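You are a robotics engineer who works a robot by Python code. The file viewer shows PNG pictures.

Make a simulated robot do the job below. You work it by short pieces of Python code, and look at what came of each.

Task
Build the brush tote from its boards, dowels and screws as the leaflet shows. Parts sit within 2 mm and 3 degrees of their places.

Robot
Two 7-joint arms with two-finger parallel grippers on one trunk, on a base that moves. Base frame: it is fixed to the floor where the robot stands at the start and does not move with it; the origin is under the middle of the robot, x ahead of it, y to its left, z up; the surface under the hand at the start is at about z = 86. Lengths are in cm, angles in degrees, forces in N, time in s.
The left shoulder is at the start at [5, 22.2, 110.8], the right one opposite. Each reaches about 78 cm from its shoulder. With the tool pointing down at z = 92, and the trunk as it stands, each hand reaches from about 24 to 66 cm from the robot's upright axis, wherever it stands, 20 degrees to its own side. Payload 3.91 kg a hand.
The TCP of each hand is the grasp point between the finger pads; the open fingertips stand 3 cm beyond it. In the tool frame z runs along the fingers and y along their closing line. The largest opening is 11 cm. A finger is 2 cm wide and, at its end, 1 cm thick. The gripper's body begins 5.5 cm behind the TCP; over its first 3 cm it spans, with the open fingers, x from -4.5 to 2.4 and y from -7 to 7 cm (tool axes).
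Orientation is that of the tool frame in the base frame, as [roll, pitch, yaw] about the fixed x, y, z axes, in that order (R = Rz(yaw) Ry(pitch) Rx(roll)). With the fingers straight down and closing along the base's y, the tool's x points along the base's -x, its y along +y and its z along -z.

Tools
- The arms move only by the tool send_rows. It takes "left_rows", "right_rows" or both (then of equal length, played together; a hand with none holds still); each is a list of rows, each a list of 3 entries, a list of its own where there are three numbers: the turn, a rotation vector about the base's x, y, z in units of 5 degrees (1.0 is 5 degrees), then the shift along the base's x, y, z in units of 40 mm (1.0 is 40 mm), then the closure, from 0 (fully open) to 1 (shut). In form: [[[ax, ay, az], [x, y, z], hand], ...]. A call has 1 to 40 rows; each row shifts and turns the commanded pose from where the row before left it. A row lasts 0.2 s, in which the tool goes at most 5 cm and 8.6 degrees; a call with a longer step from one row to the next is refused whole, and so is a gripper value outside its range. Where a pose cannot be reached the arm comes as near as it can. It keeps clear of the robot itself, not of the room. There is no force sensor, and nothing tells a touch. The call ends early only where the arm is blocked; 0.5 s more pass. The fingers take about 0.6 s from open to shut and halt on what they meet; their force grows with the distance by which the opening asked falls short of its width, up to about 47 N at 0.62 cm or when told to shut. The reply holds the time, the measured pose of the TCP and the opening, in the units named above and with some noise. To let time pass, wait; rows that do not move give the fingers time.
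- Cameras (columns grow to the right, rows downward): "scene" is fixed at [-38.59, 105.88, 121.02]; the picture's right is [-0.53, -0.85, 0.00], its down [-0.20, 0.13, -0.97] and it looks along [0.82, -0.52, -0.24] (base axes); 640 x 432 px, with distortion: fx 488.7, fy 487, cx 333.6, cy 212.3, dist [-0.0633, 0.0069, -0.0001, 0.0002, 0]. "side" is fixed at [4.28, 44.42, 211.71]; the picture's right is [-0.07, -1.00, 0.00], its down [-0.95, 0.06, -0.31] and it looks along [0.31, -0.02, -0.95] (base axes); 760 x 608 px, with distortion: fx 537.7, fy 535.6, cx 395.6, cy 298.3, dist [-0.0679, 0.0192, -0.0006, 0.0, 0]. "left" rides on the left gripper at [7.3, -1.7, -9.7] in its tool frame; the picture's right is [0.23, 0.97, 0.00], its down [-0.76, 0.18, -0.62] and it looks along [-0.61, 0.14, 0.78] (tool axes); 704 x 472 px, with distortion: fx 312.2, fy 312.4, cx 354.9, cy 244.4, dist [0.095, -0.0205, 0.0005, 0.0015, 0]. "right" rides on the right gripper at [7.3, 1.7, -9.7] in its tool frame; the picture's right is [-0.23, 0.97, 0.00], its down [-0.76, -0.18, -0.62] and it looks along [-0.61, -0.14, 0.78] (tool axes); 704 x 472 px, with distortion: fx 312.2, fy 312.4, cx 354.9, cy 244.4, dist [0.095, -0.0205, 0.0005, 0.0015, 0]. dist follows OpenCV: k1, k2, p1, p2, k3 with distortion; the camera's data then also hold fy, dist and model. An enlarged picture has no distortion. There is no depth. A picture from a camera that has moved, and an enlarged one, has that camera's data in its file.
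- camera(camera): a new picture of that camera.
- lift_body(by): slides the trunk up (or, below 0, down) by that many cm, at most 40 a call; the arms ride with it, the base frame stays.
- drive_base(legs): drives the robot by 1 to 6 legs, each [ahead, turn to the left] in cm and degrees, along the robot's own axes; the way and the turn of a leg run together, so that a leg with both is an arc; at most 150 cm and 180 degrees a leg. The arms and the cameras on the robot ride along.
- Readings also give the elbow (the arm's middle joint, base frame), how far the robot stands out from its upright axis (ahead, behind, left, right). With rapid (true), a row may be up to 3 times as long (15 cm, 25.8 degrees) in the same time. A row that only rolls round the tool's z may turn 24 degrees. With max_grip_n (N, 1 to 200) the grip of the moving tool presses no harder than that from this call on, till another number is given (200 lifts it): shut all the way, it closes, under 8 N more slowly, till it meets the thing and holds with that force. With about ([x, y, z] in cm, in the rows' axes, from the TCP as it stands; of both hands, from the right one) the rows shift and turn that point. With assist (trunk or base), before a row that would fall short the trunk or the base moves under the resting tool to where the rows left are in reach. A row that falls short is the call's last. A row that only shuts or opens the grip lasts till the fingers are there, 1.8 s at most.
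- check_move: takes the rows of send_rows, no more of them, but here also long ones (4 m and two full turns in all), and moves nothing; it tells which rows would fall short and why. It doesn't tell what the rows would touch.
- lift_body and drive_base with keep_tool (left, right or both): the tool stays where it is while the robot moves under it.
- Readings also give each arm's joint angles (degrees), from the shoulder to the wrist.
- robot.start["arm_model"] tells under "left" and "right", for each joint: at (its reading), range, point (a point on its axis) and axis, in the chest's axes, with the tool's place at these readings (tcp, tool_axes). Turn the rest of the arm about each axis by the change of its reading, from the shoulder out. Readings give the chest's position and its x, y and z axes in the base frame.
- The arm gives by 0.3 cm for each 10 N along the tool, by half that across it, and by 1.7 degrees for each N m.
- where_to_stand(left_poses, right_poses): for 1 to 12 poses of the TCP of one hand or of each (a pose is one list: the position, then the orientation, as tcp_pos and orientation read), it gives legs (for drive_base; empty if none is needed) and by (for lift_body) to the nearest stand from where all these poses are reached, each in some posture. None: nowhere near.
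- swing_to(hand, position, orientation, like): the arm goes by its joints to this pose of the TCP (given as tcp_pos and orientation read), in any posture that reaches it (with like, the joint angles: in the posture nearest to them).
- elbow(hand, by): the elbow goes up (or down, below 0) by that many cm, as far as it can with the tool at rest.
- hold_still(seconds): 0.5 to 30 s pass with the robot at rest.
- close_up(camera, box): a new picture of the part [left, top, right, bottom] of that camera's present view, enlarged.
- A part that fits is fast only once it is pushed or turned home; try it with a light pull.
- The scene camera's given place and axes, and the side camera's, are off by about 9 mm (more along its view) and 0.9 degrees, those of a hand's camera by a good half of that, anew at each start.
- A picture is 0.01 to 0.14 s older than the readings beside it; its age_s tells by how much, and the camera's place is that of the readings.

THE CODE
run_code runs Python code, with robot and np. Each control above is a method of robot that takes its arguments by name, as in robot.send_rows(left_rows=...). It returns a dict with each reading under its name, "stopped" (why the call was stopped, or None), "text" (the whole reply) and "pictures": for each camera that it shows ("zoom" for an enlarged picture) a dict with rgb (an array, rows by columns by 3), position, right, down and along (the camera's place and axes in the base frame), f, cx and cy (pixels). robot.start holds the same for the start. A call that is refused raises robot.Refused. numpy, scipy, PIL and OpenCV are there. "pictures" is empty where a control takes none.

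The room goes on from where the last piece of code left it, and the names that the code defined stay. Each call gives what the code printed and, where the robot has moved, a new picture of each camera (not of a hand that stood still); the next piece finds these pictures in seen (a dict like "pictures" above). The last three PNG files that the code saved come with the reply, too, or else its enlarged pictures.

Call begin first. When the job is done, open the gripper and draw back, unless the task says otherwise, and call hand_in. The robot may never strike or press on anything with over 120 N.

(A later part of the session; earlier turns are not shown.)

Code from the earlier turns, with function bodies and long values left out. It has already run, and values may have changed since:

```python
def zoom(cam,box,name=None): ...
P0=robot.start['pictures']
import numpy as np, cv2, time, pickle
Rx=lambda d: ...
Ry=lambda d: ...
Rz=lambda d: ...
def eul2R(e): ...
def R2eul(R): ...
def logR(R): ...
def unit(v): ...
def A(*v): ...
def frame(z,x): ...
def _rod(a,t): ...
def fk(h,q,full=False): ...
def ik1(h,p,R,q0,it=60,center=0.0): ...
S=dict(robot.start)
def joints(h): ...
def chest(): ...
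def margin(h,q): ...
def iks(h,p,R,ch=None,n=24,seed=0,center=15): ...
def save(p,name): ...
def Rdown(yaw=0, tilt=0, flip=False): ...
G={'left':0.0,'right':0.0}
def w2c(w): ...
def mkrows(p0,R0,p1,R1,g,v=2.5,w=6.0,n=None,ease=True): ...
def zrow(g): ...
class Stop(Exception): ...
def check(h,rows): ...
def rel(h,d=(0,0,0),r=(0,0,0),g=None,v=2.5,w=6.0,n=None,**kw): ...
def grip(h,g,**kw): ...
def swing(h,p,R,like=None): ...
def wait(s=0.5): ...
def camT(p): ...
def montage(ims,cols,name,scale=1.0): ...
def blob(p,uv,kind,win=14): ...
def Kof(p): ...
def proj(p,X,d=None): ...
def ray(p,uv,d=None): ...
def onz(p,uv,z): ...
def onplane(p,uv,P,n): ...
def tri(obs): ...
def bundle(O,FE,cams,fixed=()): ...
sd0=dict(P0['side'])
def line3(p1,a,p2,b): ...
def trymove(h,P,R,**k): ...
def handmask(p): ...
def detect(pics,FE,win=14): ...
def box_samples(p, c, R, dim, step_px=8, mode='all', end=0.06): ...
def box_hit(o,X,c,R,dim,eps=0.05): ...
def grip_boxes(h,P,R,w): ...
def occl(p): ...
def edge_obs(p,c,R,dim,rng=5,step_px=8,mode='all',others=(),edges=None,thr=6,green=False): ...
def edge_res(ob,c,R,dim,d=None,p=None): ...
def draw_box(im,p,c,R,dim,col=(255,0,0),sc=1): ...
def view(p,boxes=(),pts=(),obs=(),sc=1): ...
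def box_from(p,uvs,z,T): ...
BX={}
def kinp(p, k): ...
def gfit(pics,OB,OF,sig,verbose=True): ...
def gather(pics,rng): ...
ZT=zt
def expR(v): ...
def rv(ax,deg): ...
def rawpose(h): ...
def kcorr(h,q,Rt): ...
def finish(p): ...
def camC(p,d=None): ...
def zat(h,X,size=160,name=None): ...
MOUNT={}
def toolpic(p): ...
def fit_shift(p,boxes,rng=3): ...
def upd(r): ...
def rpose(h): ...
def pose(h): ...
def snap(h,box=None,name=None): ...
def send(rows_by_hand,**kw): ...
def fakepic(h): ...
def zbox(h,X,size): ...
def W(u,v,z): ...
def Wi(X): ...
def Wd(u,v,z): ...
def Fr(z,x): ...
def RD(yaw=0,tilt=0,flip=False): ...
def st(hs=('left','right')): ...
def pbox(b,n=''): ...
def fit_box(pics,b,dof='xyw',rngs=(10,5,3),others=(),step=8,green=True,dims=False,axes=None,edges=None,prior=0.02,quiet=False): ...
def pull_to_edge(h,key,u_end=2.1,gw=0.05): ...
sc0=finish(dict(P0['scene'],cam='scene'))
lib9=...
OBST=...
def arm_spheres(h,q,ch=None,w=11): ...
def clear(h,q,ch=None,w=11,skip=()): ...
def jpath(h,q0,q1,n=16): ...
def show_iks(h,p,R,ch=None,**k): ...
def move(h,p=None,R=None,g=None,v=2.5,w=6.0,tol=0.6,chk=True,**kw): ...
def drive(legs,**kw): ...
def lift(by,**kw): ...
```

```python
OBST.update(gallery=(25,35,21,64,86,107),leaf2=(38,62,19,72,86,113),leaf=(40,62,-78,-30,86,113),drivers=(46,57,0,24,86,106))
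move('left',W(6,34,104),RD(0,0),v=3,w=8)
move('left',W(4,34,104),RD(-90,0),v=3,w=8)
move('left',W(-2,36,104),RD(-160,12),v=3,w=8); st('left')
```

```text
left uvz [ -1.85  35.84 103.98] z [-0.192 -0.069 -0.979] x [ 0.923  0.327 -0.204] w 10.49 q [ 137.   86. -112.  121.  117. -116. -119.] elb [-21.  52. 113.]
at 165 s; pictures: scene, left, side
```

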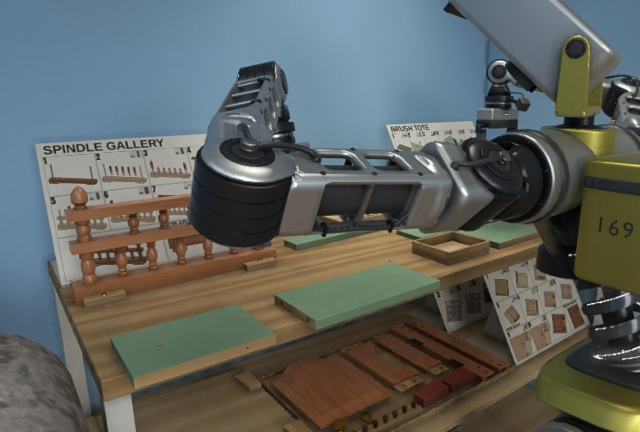

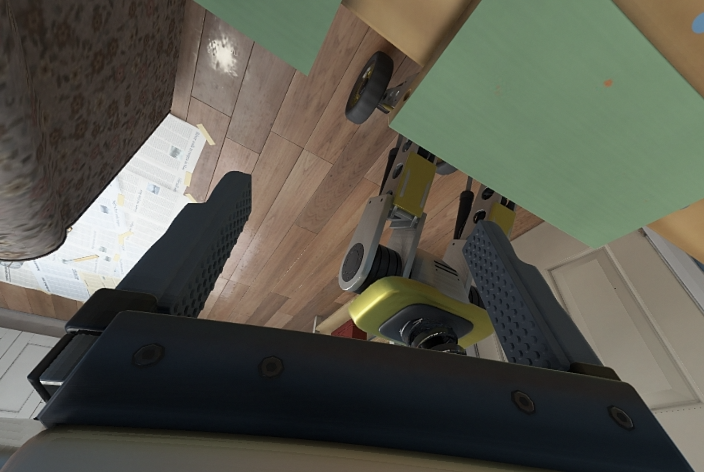

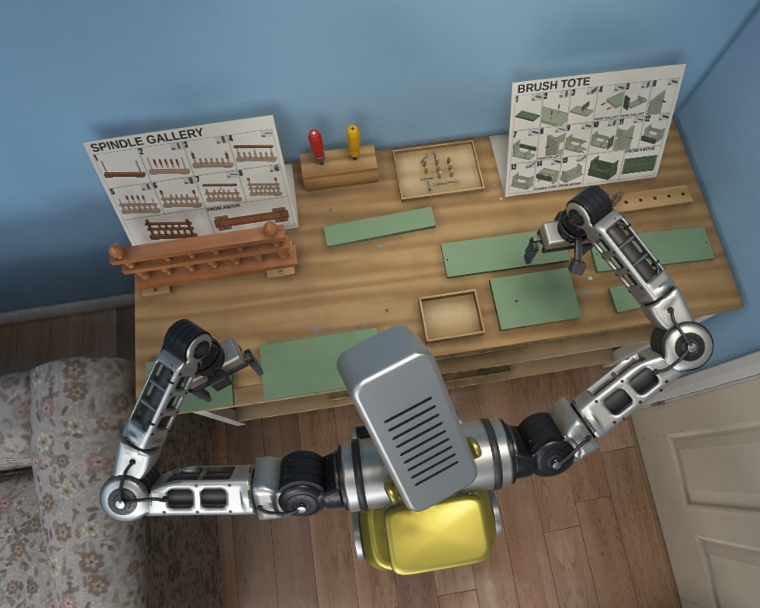

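```python
p=snap('left'); print(Wi(onz(p,[(316,328),(345,330),(200,305)],0)).round(0))
move('left',W(6,32,106),RD(-60,0),v=3,w=8)
drive([[-20,0]]); st()
for xs in(1,-1):
    print(xs); show_iks('left',W(-14,18.7,92),Fr((1,0,0),(0,xs,0)),n=14)
```

```text
[[-218.  -52.    0.]
 [-207.  -73.    0.]
 [-234.   35.    0.]]
robot [-49.2   0.2 110.6] -0.39999999999999947 None
left uvz [-13.9   32.26 106.21] z [ 0.003 -0.005 -1.   ] x [-0.5    0.866 -0.006] w 10.49 q [ 142.   70. -121.  115.  113. -100.  -18.] elb [-36.  50. 119.]
right uvz [ -6.33 -34.88 107.97] z [ 0.     0.002 -1.   ] x [-1.    -0.001 -0.   ] w 10.98 q [ 132.   60. -115.   93.  110. -101.   29.] elb [-32. -47. 121.]
1
   margin 0 [ -41.  -21.   -3.  144. -143.   19.   37.] elbow [-61.  12.  88.] clear (10.9, 'bench', 12) path (6.6, 'boards', 12)
   margin 0 [ 21.  60. -79. 144. -61. -83.   3.] elbow [-38.  47.  95.] clear (10.9, 'boards', 12) path (3.4, 'boards', 14)
   margin 0 [-32.  25. -21. 144. -60. -37. -26.] elbow [-57.  34.  86.] clear (10.9, 'bench', 12) path (4.2, 'boards', 14)
   margin 0 [  49.   59. -109.  144.  123.   95. -170.] elbow [-31.  47.  99.] clear (10.9, 'boards', 12) path (7.9, 'boards', 12)
   margin 0 [-39.  -6.  -8. 144. -11. -15. -89.] elbow [-61.  19.  87.] clear (10.9, 'bench', 12) path (5.3, 'boards', 14)
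-1
   margin 0 [ -41.  -18.   -3.  144. -149.   17. -136.] elbow [-61.  13.  88.] clear (10.9, 'bench', 14) path (7.3, 'boards', 12)
   margin 0 [  51.   58. -111.  144.  -56.  -96. -169.] elbow [-31.  47.  99.] clear (10.9, 'boards', 14) path (1.2, 'boards', 14)
   margin 0 [167. 132. 137. 144. 116.  62.  -8.] elbow [-47.  44.  90.] clear (10.9, 'bench', 14) path (10.9, 'bench', 14)
   margin 0 [ 14.  59. -72. 144. 119.  79.   1.] elbow [-39.  47.  94.] clear (10.9, 'boards', 14) path (6.4, 'boards', 14)
   margin 0 [-26.  35. -28. 144. 117.  47. -18.] elbow [-53.  39.  87.] clear (10.9, 'bench', 14) path (8.4, 'boards', 14)
at 170 s; pictures: scene, right, left, side
```

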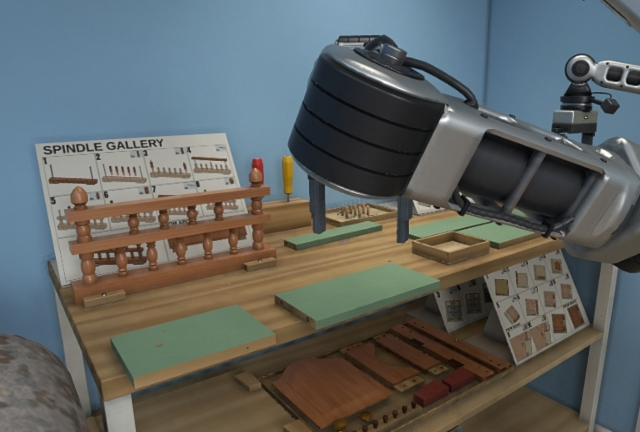

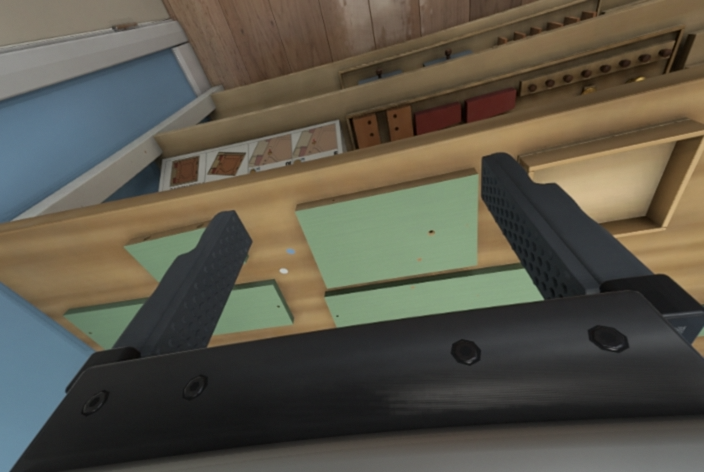

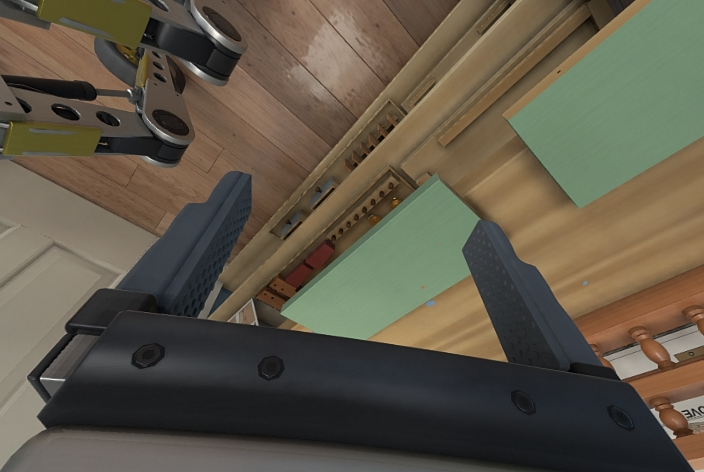

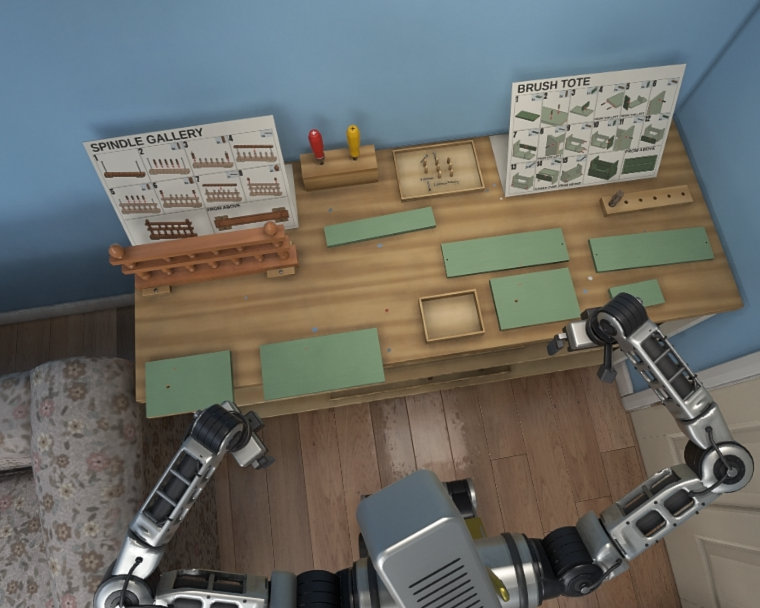

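```python
drive([[-12,0]])
def track(h,poses,q0,ch=None,n=8):
    c,Rc=ch or chest(); q=np.array(q0,float); p0,R0=fk(h,q); p0=c+Rc@p0; R0=Rc@R0; out=[]
    for p,R in poses:
        mm=99
        for t in np.linspace(0,1,n+1)[1:]:
            q,ok=ik1(h,Rc.T@(p0+t*(p-p0)-c),Rc.T@expR(t*logR(R@R0.T))@R0,q,it=25,center=3); mm=min(mm,margin(h,q).min() if ok else -1)
        out.append((round(mm),q.round(0).astype(int).tolist())); p0,R0=p,R
    return out
for xs in(1,-1):
    print(xs); o=show_iks('left',W(-12,18.7,90),Fr((1,0,0),(0,xs,0)),n=14)
    for mg,q,el in o[:4]:
        for zs in(1,-1):
            print('      ',zs,track('left',[(W(-3,18.7,87),Fr((1,0,0),(0,xs,0))),(W(-3,18.7,105),Fr((1,0,0),(0,xs,0))),(W(-3,18.7,105),Fr((1,0,0),(0,0,zs))),(W(-3,18.7,105),Fr((1,0,0),(0,-xs,0))),(W(-3,18.7,87),Fr((1,0,0),(0,-xs,0)))],q,n=4)[1::2])
```

```text
robot [-61.1   0.3 110.6] -0.1999999999999993 None
1
   margin 24 [ 49.  52. -88. 120. -42. -73.  13.] elbow [-41.  45.  98.] clear (8.9, 'bench', 12) path (7.1, 'bench', 12)
   margin 24 [ 26.  48. -62. 120. -46. -62.   1.] elbow [-46.  43.  92.] clear (8.9, 'bench', 12) path (6.7, 'bench', 12)
   margin 24 [ -5.  13. -16. 120. -36. -30. -46.] elbow [-57.  29.  81.] clear (8.9, 'bench', 12) path (6.6, 'boards', 12)
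   margin 22 [ -8.  -1.  -7. 120. -18. -23. -75.] elbow [-58.  22.  81.] clear (8.9, 'bench', 12) path (6.6, 'boards', 12)
   margin 15 [  68.   50. -110.  120.  143.   81. -157.] elbow [-37.  44. 102.] clear (8.9, 'bench', 12) path (7.3, 'boards', 12)
       1 [(29, [68, 49, -75, 115, -11, -64, -5]), (17, [107, 45, -122, 115, -7, -69, -155])]
       -1 [(29, [68, 49, -75, 115, -11, -64, -5]), (29, [28, 14, -18, 115, -12, -53, 118])]
       1 [(29, [52, 44, -55, 115, -13, -61, -19]), (12, [101, 47, -115, 115, -8, -68, -160])]
       -1 [(29, [52, 44, -55, 115, -13, -61, -19]), (18, [24, -5, -4, 115, -8, -50, 91])]
       1 [(29, [30, 20, -22, 115, -12, -54, -55]), (4, [91, 50, -102, 115, -9, -67, -168])]
       -1 [(29, [30, 20, -22, 115, -12, -54, -55]), (7, [24, -16, 3, 115, -5, -48, 77])]
       1 [(25, [26, 7, -12, 115, -10, -52, -72]), (3, [89, 50, -100, 115, -9, -67, -169])]
       -1 [(25, [26, 7, -12, 115, -10, -52, -72]), (7, [24, -16, 3, 115, -5, -48, 77])]
-1
   margin 24 [ 32.  50. -68. 120. 135.  65.   5.] elbow [-44.  44.  94.] clear (8.9, 'bench', 14) path (6.9, 'boards', 14)
   margin 24 [  5.  33. -34. 120. 134.  45. -18.] elbow [-52.  38.  85.] clear (8.9, 'bench', 14) path (7.1, 'boards', 14)
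   margin 24 [ -7.   7. -12. 120. -30. -27. 123.] elbow [-57.  26.  81.] clear (8.9, 'bench', 14) path (6.4, 'boards', 14)
   margin 18 [  73.   49. -117.  120.  -36.  -83. -154.] elbow [-36.  44. 104.] clear (8.9, 'bench', 14) path (5.6, 'boards', 14)
   margin 1 [  -8.  -22.    6.  120. -158.   24. -131.] elbow [-58.  12.  83.] clear (8.9, 'bench', 14) path (8.9, 'bench', 14)
       1 [(-1, [51, 43, -53, 115, 164, 61, -20]), (-1, [28, 14, -17, 115, 164, 53, 117])]
       -1 [(-1, [51, 43, -53, 115, 164, 61, -20]), (-1, [85, 50, -95, 116, 164, 66, -172])]
       1 [(-1, [39, 34, -38, 115, 164, 58, -35]), (-1, [27, 13, -16, 115, 164, 53, 115])]
       -1 [(-1, [39, 34, -38, 115, 164, 58, -35]), (-1, [85, 50, -95, 116, 164, 66, -172])]
       1 [(28, [26, 9, -13, 115, -11, -52, 110]), (-1, [53, -23, 35, 130, -31, -70, 172])]
       -1 [(28, [26, 9, -13, 115, -11, -52, 110]), (29, [65, 49, -72, 115, -12, -64, -7])]
       1 [(13, [103, 47, -117, 115, -7, -68, -159]), (29, [57, 46, -62, 115, -12, -62, -14])]
       -1 [(13, [103, 47, -117, 115, -7, -68, -159]), (-1, [170, -23, -147, 134, -22, -34, -172])]
at 171 s; pictures: scene, right, left, side
```

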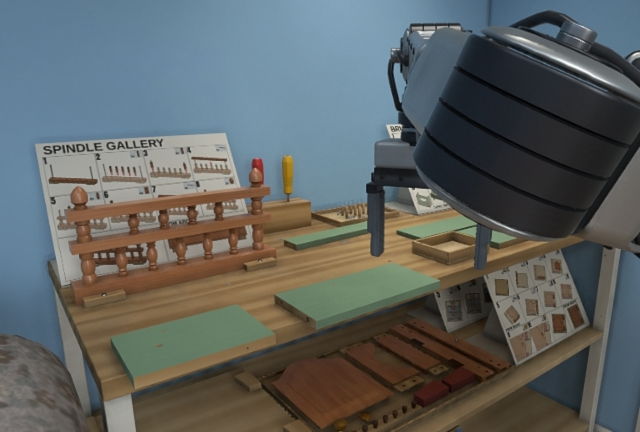

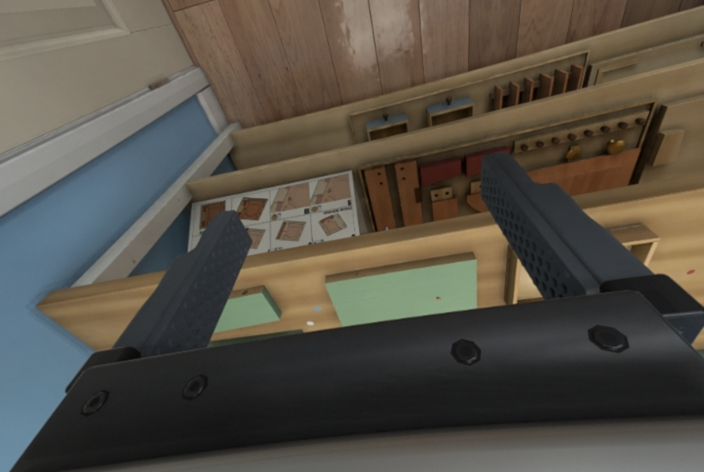

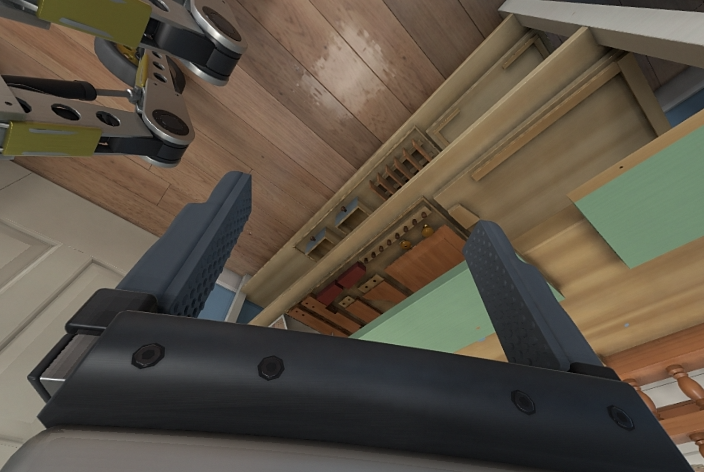

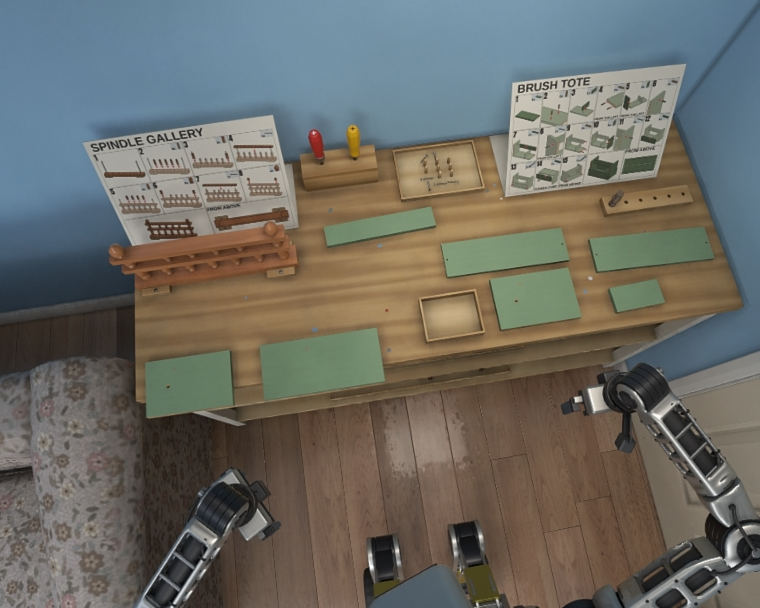

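```python
RH1=Fr((1,0,0),(0,1,0)); RH2=Fr((1,0,0),(0,-1,0))
grip('left',w2c(5))
swing('left',W(-14,18.7,92),RH1,like=[40,55,-75,125,-46,-68,5])
move('left',W(-10,18.7,86.95),RH1); wait(); st('left')
p=snap('left'); b,ob=fit_box([p],BX['base'],dof='xyz'); pbox(b); save(view(p,[BX['base']],obs=ob),'a.png')
```

```text
left uvz [-10.    18.64  87.07] z [1.    0.005 0.003] x [-0.005  1.    -0.001] w 5.01 q [ 45.  49. -86. 112. -45. -69.  16.] elb [-41.  43.  96.]
  fit n=70 med 0.60 px, inl 0.70
 c [ 1.16 21.5  86.87] X [ 0.004 -1.     0.   ] Y [1.    0.004 0.   ] Z [0. 0. 1.] [28.   13.    1.45]
at 178 s; pictures: scene, left, side, a.png
```

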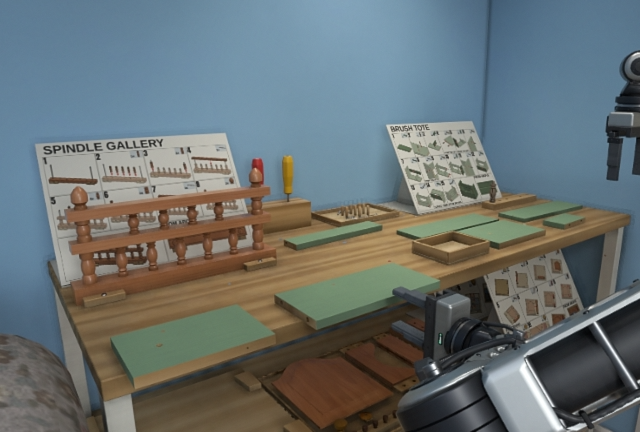

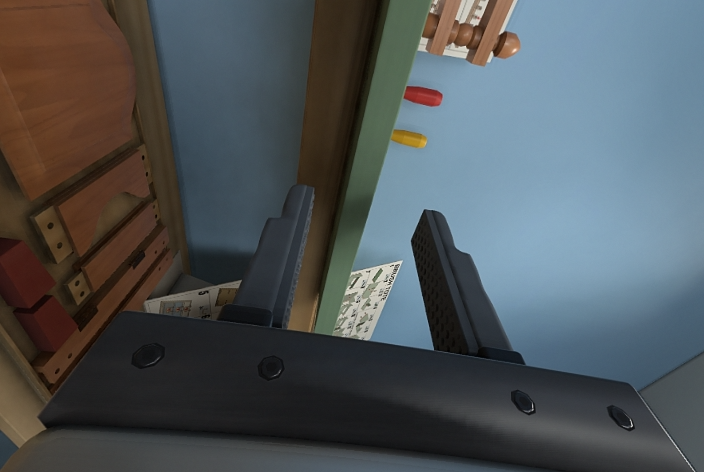

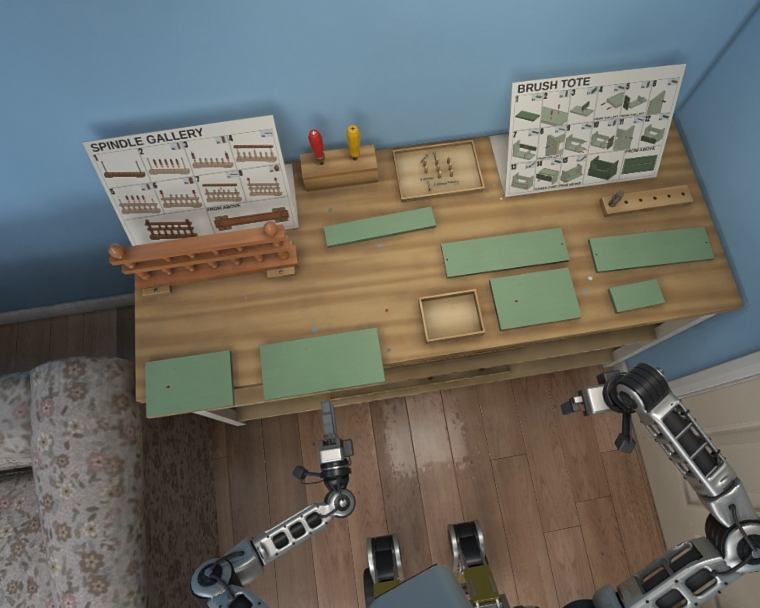

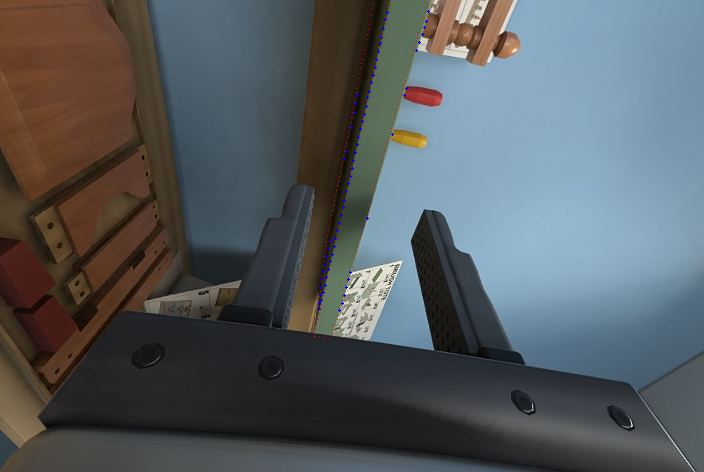

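```python
move('left',W(-3.6,18.7,86.95),RH1,v=1.5)
grip('left',w2c(2.2)); print(grip('left',1.0)); st('left')
def inhand(h,b):
    P,R=pose(h); return [R.T@(b[0]-P),R.T@b[1],b[2]]
def inworld(h,b,T=None):
    P,R=T or pose(h); return [P+R@b[0],R@b[1],b[2]]
HB=inhand('left',BX['base'])
move('left',W(-3.6,18.7,92),RH1,v=1.5); wait(); st('left')
p=snap('left'); save(view(p,[inworld('left',HB)]),'a.png')
```

```text
1.58
left uvz [-3.77 18.69 86.93] z [ 1.    -0.002  0.001] x [0.002 1.    0.   ] w 1.58 q [ 50.  43. -84.  99. -42. -60.  19.] elb [-38.  41.  96.]
left uvz [-3.47 18.74 91.9 ] z [ 1.    -0.002 -0.001] x [ 0.002  1.    -0.001] w 1.58 q [ 54.  46. -81. 106. -34. -60.  11.] elb [-38.  43.  98.]
at 183 s; pictures: scene, left, side, a.png
```

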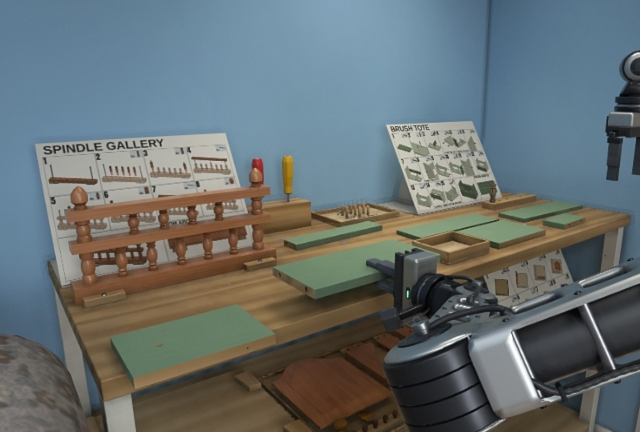

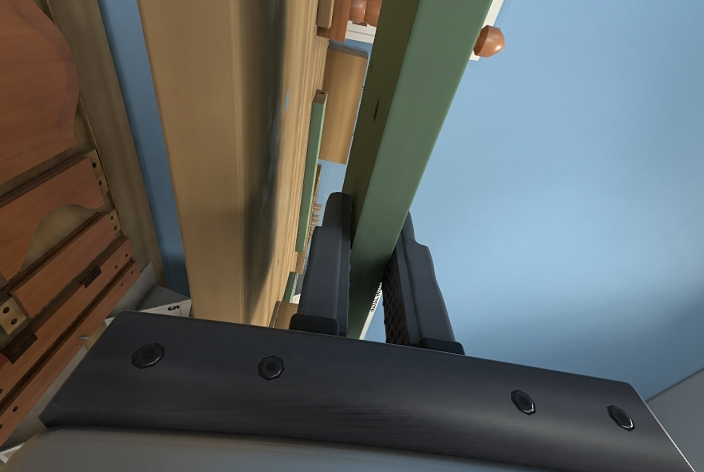

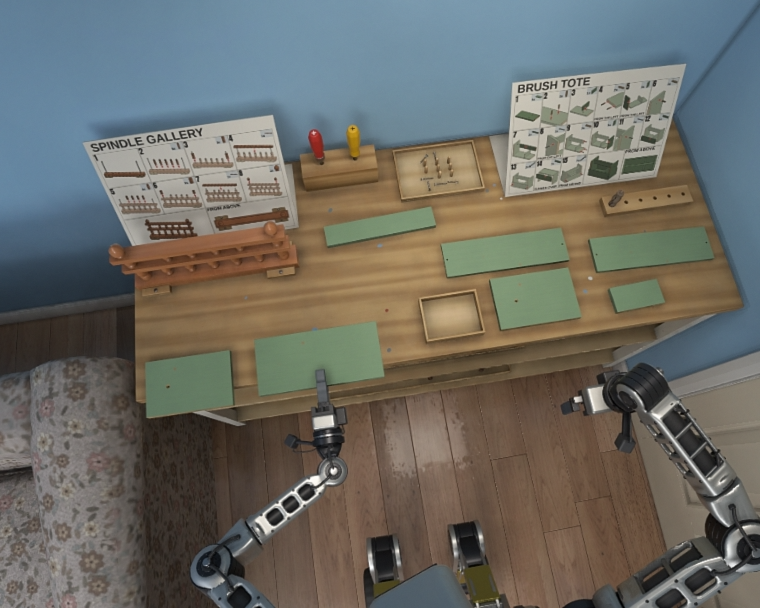

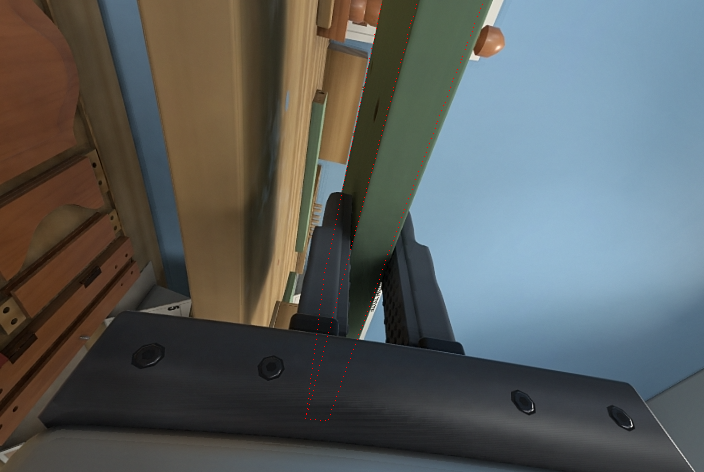

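```python
move('left',W(-3.6,18.7,105),RH1,v=2.5)
move('left',None,Fr((1,0,0),(0,0,-1)),w=7); st('left')
move('left',W(-3.6,18.7,105),RH2,w=7)
move('left',W(-3.6,16,90),RH2,v=2.5); wait(); st('left')
```

```text
left uvz [ -3.48  18.68 104.94] z [ 1.    -0.001  0.01 ] x [ 0.01   0.005 -1.   ] w 1.58 q [ 46.  42. -48. 117. -13. -60.  66.] elb [-38.  41.  95.]
left uvz [-3.74 16.02 90.1 ] z [ 1.    -0.002 -0.001] x [-0.002 -1.    -0.001] w 1.58 q [ 11.   7. -18. 103. -36. -29. 132.] elb [-48.  25.  82.]
at 195 s; pictures: scene, left, side
```

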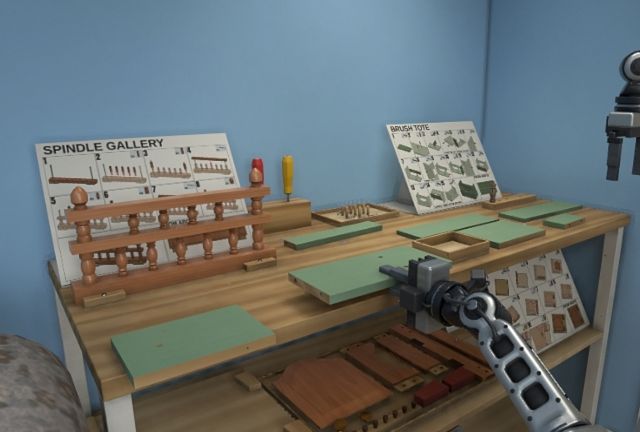

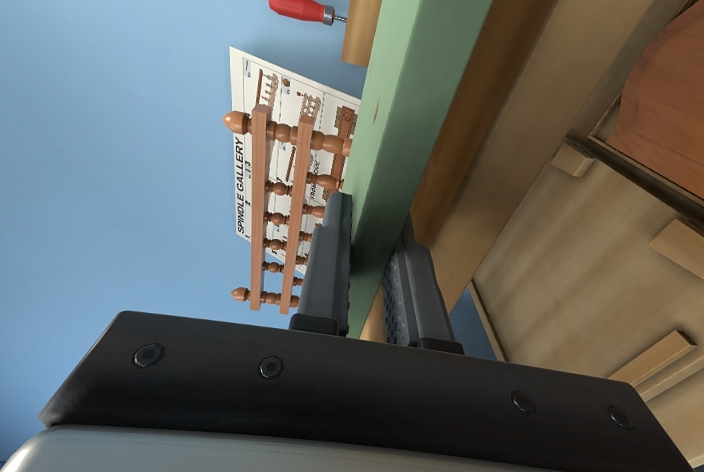

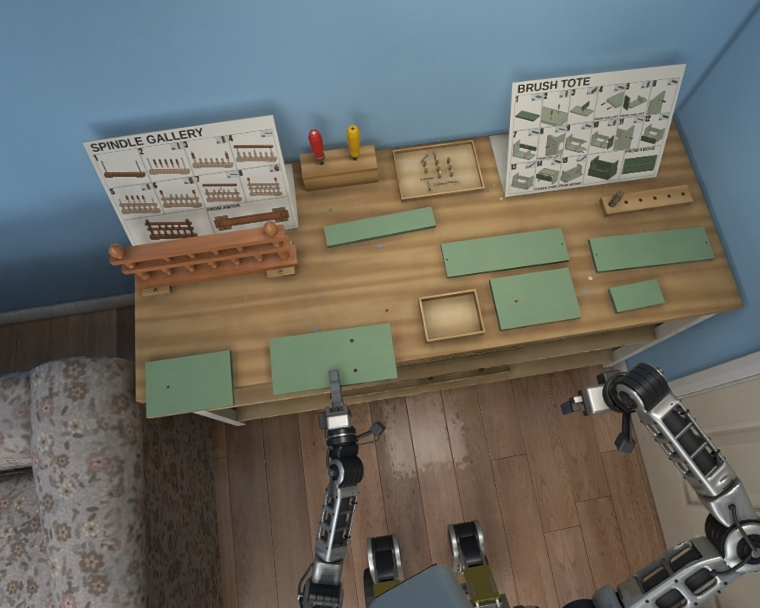

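```python
move('left',W(-3.7,11,88.5),RH2,v=2)
move('left',W(-3.7,11,86.95),RH2,v=0.6); st('left')
BX['base']=inworld('left',HB); pbox(BX['base'])
grip('left',w2c(5)); move('left',W(-11,11,86.95),RH2,v=2); st('left')
for xs in(1,-1):
    print(xs); o=show_iks('left',W(-12,49.85,88),Fr((1,0,0),(0,xs,0)),n=14)
    for mg,q,el in o[:3]:
        for zs in(1,-1):
            print('      ',zs,track('left',[(W(-3,50,87),Fr((1,0,0),(0,xs,0))),(W(-3,45,101),Fr((1,0,0),(0,xs,0))),(W(-3,45,101),Fr((1,0,0),(0,0,zs))),(W(-3,45,101),Fr((1,0,0),(0,-xs,0))),(W(-3,42,87),Fr((1,0,0),(0,-xs,0)))],q,n=4)[1::2])
```

```text
left uvz [-3.79 11.02 86.99] z [1.    0.002 0.004] x [ 0.002 -1.     0.001] w 1.58 q [  9.  -3. -18.  95. -53. -23. 140.] elb [-50.  20.  81.]
 c [ 2.21 10.99 87.02] X [ 0.004  1.    -0.001] Y [ 1.    -0.004  0.005] Z [ 0.005 -0.001 -1.   ] [28.   13.    1.45]
left uvz [-10.93  10.91  87.  ] z [ 1.    -0.    -0.006] x [-0.    -1.    -0.003] w 4.97 q [ -3.   0. -23. 110. -55. -28. 141.] elb [-56.  22.  80.]
1
   margin 52 [ -5.  80. -29.  92. -88. -35.  77.] elbow [-55.  52. 104.] clear (8.9, 'bench', 12) path (7.8, 'bench', 14)
   margin 52 [ -9.  34.  24.  92. -74.  19.  20.] elbow [-58.  40.  86.] clear (8.9, 'bench', 12) path (6.0, 'bench', 12)
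   margin 52 [-14.  45.  16.  92. -35.   9.  -9.] elbow [-59.  44.  90.] clear (8.9, 'bench', 12) path (7.0, 'bench', 12)
   margin 52 [  46.   85.  -88.   92.   99.   43. -102.] elbow [-52.  52. 107.] clear (8.9, 'bench', 12) path (5.6, 'boards', 14)
   margin 49 [-17.  52.  10.  92.  20.   8. -57.] elbow [-59.  46.  93.] clear (8.9, 'bench', 12) path (7.4, 'boards', 12)
       1 [(47, [36, 77, -45, 97, -34, -18, 23]), (32, [70, 80, -85, 97, -44, -22, -140])]
       -1 [(47, [36, 77, -45, 97, -34, -18, 23]), (47, [13, 55, -2, 97, 31, -17, 115])]
       1 [(33, [16, 36, 14, 97, -131, 30, 76]), (11, [14, 57, -4, 97, -153, 16, -60])]
       -1 [(33, [16, 36, 14, 97, -131, 30, 76]), (-1, [78, -15, 94, 97, -164, 83, 172])]
       1 [(47, [23, 72, -27, 97, -20, -15, 3]), (30, [63, 80, -77, 97, -42, -21, -142])]
       -1 [(47, [23, 72, -27, 97, -20, -15, 3]), (47, [15, 41, 10, 97, 48, -27, 83])]
-1
   margin 52 [  48.   85.  -90.   92.  -81.  -43. -102.] elbow [-52.  52. 107.] clear (8.9, 'bench', 14) path (3.1, 'bench', 12)
   margin 52 [ -8.  32.  26.  92. 102. -22.  22.] elbow [-58.  39.  86.] clear (8.9, 'bench', 14) path (5.1, 'bench', 12)
   margin 52 [ 44.  84. -86.  92.  99.  42.  78.] elbow [-52.  52. 107.] clear (8.9, 'bench', 14) path (7.2, 'boards', 12)
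   margin 49 [-17.  54.   9.  92.  35.   9. 110.] elbow [-59.  47.  93.] clear (8.9, 'bench', 14) path (7.2, 'bench', 12)
   margin 16 [  -2.   22.   34.   92.  -91.   33. -156.] elbow [-55.  35.  83.] clear (8.9, 'bench', 14) path (3.8, 'bench', 12)
       1 [(31, [67, 80, -81, 97, -43, -22, -141]), (47, [35, 77, -44, 97, -33, -17, 22])]
       -1 [(31, [67, 80, -81, 97, -43, -22, -141]), (-1, [142, 78, -147, 96, -84, -13, -172])]
       1 [(47, [16, 36, 14, 97, 49, -31, 76]), (4, [84, -14, 101, 97, 8, -84, 168])]
       -1 [(47, [16, 36, 14, 97, 49, -31, 76]), (47, [21, 70, -23, 97, -14, -14, -5])]
       1 [(26, [62, 80, -76, 97, 138, 21, 38]), (-1, [20, 70, -22, 97, 164, 14, 172])]
       -1 [(26, [62, 80, -76, 97, 138, 21, 38]), (29, [86, 80, -104, 97, 134, 24, -134])]
at 200 s; pictures: scene, left, side
```

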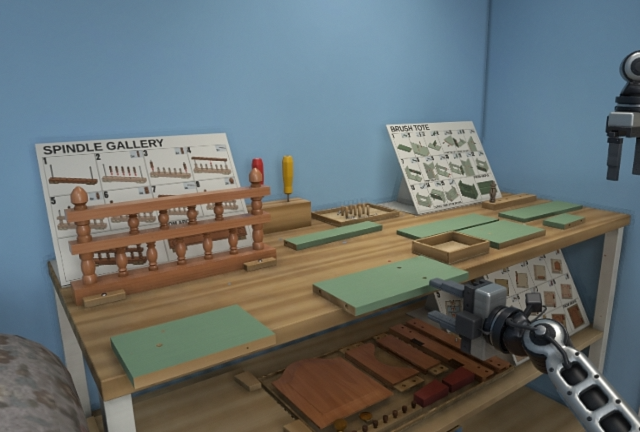

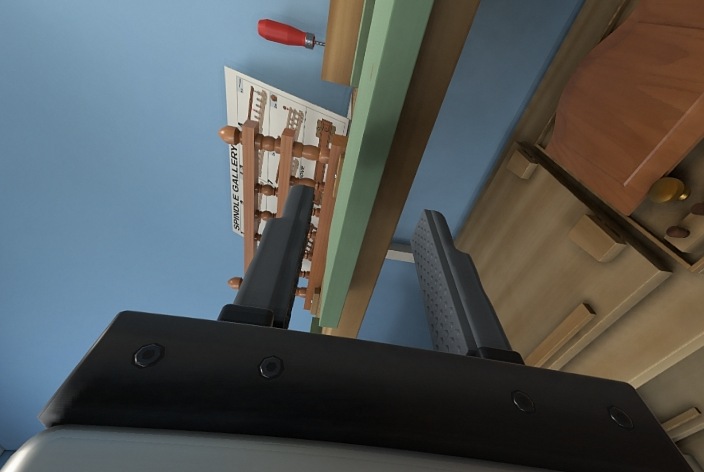

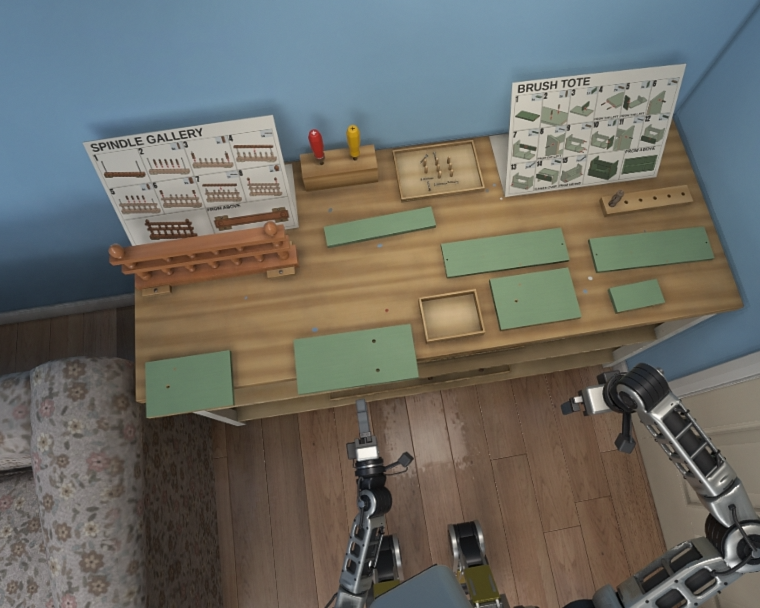

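```python
BX['base'][2][2]=1.6; BX['endA'][2][2]=1.6; BX['endB'][2]=A(20,13,1.6)
move('left',W(-11,49.85,86.95),RH2,v=4); st('left')
move('left',W(-3.7,49.85,86.95),RH2,v=1.5)
grip('left',w2c(2.2)); print(grip('left',1.0)); HB=inhand('left',BX['endA'])
move('left',W(-3.7,49.85,90),RH2,v=1.5)
move('left',W(-3.7,45,101),RH2,v=2.5); st('left')
move('left',None,Fr((1,0,0),(0,0,-1)),w=7); st('left')
move('left',W(-3.7,45,101),RH1,w=7)
move('left',W(-3.7,42,88.5),RH1,v=2.5); wait(); st('left')
```

```text
left uvz [-11.03  49.94  87.11] z [ 1.    -0.004  0.003] x [-0.004 -1.     0.002] w 4.97 q [-12.  47.  11.  89. -14.  10. 152.] elb [-58.  45.  91.]
1.59
left uvz [ -3.9   44.85 100.75] z [1.    0.001 0.005] x [ 0.001 -1.     0.003] w 1.59 q [ 11.  63.  -8.  99.   8. -14. 145.] elb [-51.  49.  98.]
left uvz [ -3.77  44.91 101.05] z [ 1.     0.006 -0.002] x [-0.002 -0.004 -1.   ] w 1.59 q [ 24.  75. -30.  99. -25. -17. 102.] elb [-51.  51. 104.]
left uvz [-3.62 42.   88.38] z [ 1.    -0.001 -0.001] x [0.001 1.    0.001] w 1.59 q [ 30.  67. -54.  89. -67. -28.  49.] elb [-48.  49. 100.]
at 218 s; pictures: scene, left, side
```

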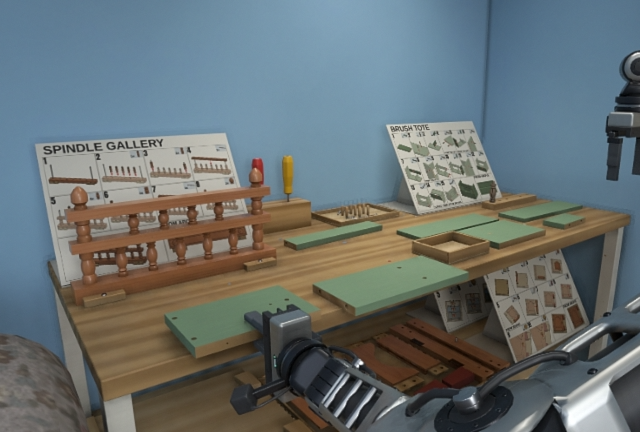

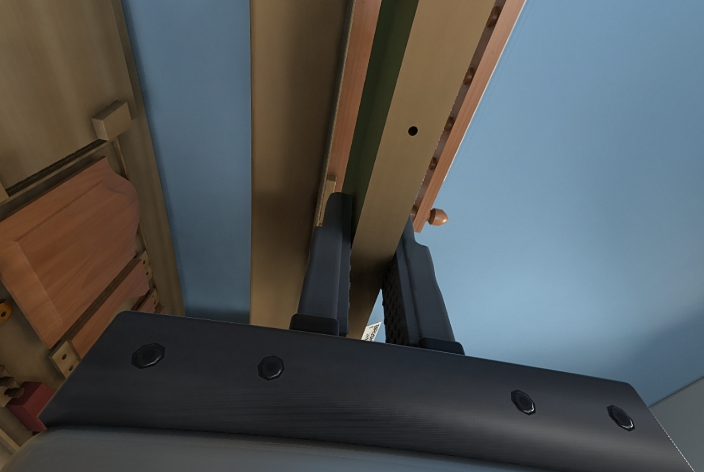

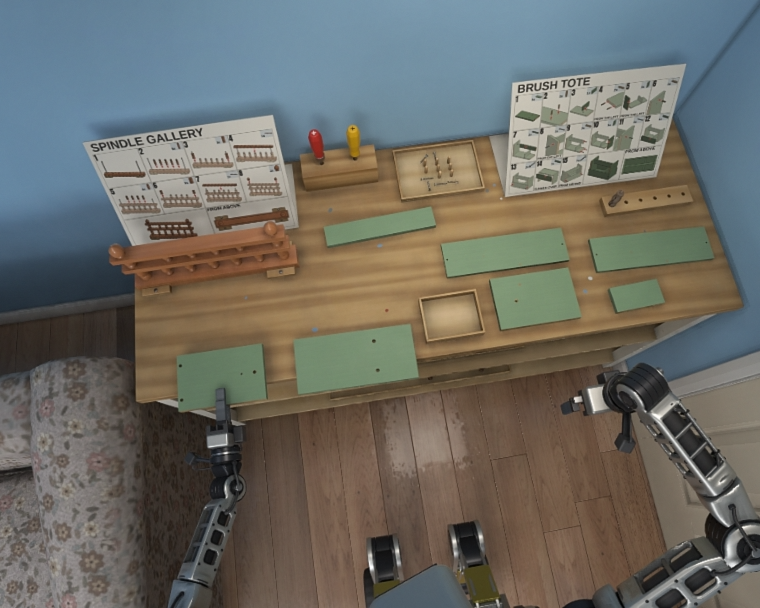

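```python
move('left',W(-3.7,42,86.95),RH1,v=0.6); BX['endA']=inworld('left',HB); pbox(BX['endA'])
grip('left',w2c(5)); move('left',W(-11,42,86.95),RH1,v=2)
RUP=Fr((1,0,0),(0,0,1))
move('left',W(-11,42,87.5),RUP,g=0.05,w=8); st('left')
move('left',W(-1.5,42,87.5),RUP,v=1.2); st('left')
move('left',W(-10,42,88),RUP,v=3)
move('left',W(-10,11,87.5),RUP,v=4); st('left')
move('left',W(-1.0,11,87.5),RUP,v=1.2); st('left')
move('left',W(-6,11,90),RUP,v=2)
move('left',W(-4,24,102),RD(0,60,True),v=3,w=8); wait(); st('left')
```

```text
c [ 1.89 41.96 87.  ] X [-0.005  1.    -0.   ] Y [1.    0.005 0.005] Z [ 0.005 -0.    -1.   ] [20.  13.   1.6]
left uvz [-10.91  42.16  87.48] z [1.    0.009 0.003] x [-0.003 -0.001  1.   ] w 10.44 q [ 24.  78. -62. 102. -67. -42. -36.] elb [-52.  51. 104.]
left uvz [-1.64 41.86 87.43] z [1.    0.    0.002] x [-0.002  0.     1.   ] w 10.44 q [ 35.  63. -59.  83. -70. -28. -37.] elb [-47.  48.  99.]
left uvz [-9.98 10.7  87.61] z [ 1.     0.005 -0.006] x [ 0.006 -0.005  1.   ] w 10.44 q [ 33.  33. -70. 109. -47. -68. -91.] elb [-41.  37.  89.]
left uvz [-0.93 11.21 87.39] z [ 1.    -0.006 -0.002] x [0.003 0.004 1.   ] w 10.44 q [ 41.  27. -67.  90. -44. -55. -86.] elb [-37.  34.  91.]
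left uvz [ -3.88  23.95 102.06] z [ 0.868 -0.008 -0.497] x [0.497 0.007 0.868] w 10.44 q [  62.   52.  -54.  113.   32.  -70. -126.] elb [-38.  45. 102.]
at 236 s; pictures: scene, left, side
```

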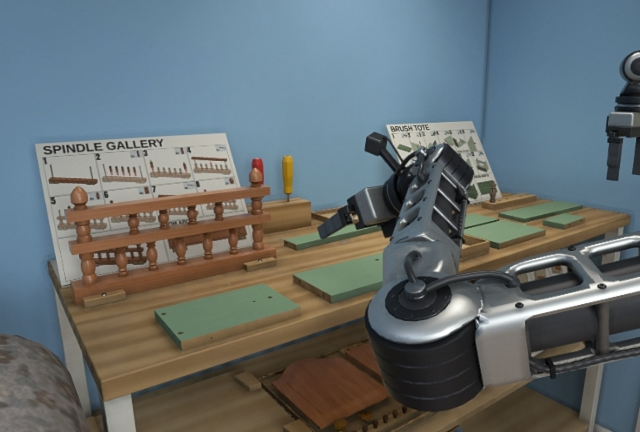

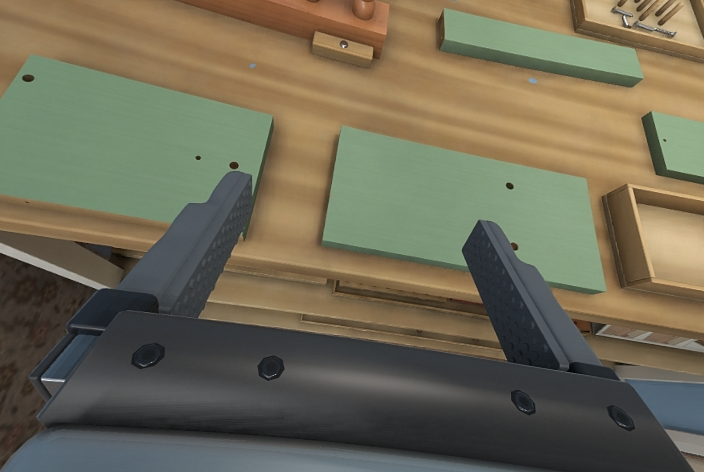

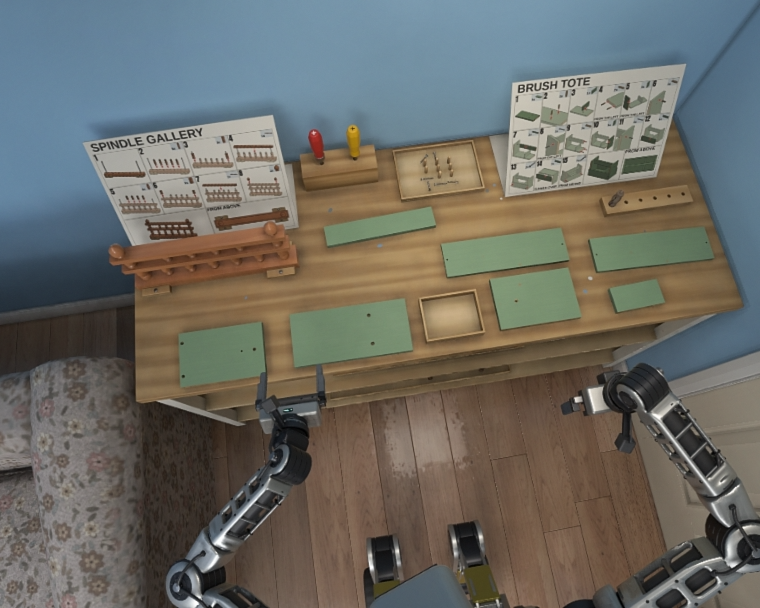

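```python
o=show_iks('left',W(-22,30,104),RD(0,10,True),n=12)
swing('left',W(-22,30,104),RD(0,10,True),like=[125,50,-110,105,110,-85,-125]); st()
drive([[37,0]]); st()
```

```text
margin 27 [ -27.  118.   39.  117.  110.  -79. -137.] elbow [-48.  48. 124.] clear (24.8, 'boards', 14) path (9.7, 'boards', 12)
   margin 25 [-21. 122.  31. 117. -67.  74.  41.] elbow [-48.  47. 126.] clear (24.8, 'boards', 14) path (12.1, 'boards', 12)
   margin 20 [ 120.   70. -100.  117.  -80.   95.   47.] elbow [-46.  50. 116.] clear (24.8, 'boards', 14) path (12.1, 'boards', 12)
   margin 18 [ 115.   70.  -94.  117.   99.  -97. -133.] elbow [-45.  50. 116.] clear (24.8, 'boards', 14) path (12.1, 'boards', 12)
left uvz [-21.95  30.07 104.06] z [ 0.174  0.004 -0.985] x [0.985 0.007 0.174] w 10.44 q [ 125.   70. -106.  117.  101.  -93. -133.] elb [-46.  50. 117.]
right uvz [-18.3  -34.72 107.93] z [ 0.     0.002 -1.   ] x [-1.    -0.001 -0.   ] w 10.98 q [ 132.   60. -115.   93.  110. -101.   29.] elb [-44. -47. 121.]
robot [-28.2   0.  110.6] -0.39999999999999947 stopped in leg 1: the robot was blocked (the scanner: something stands in the base's way); the commanded pose is now the measured one
Traceback (most recent call last):
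  File "code43", line 4, in <module>
    drive([[37,0]]); st()
    ~~~~~^^^^^^^^^^
Stop: drive
at 246 s; pictures: scene, right, left, side
```

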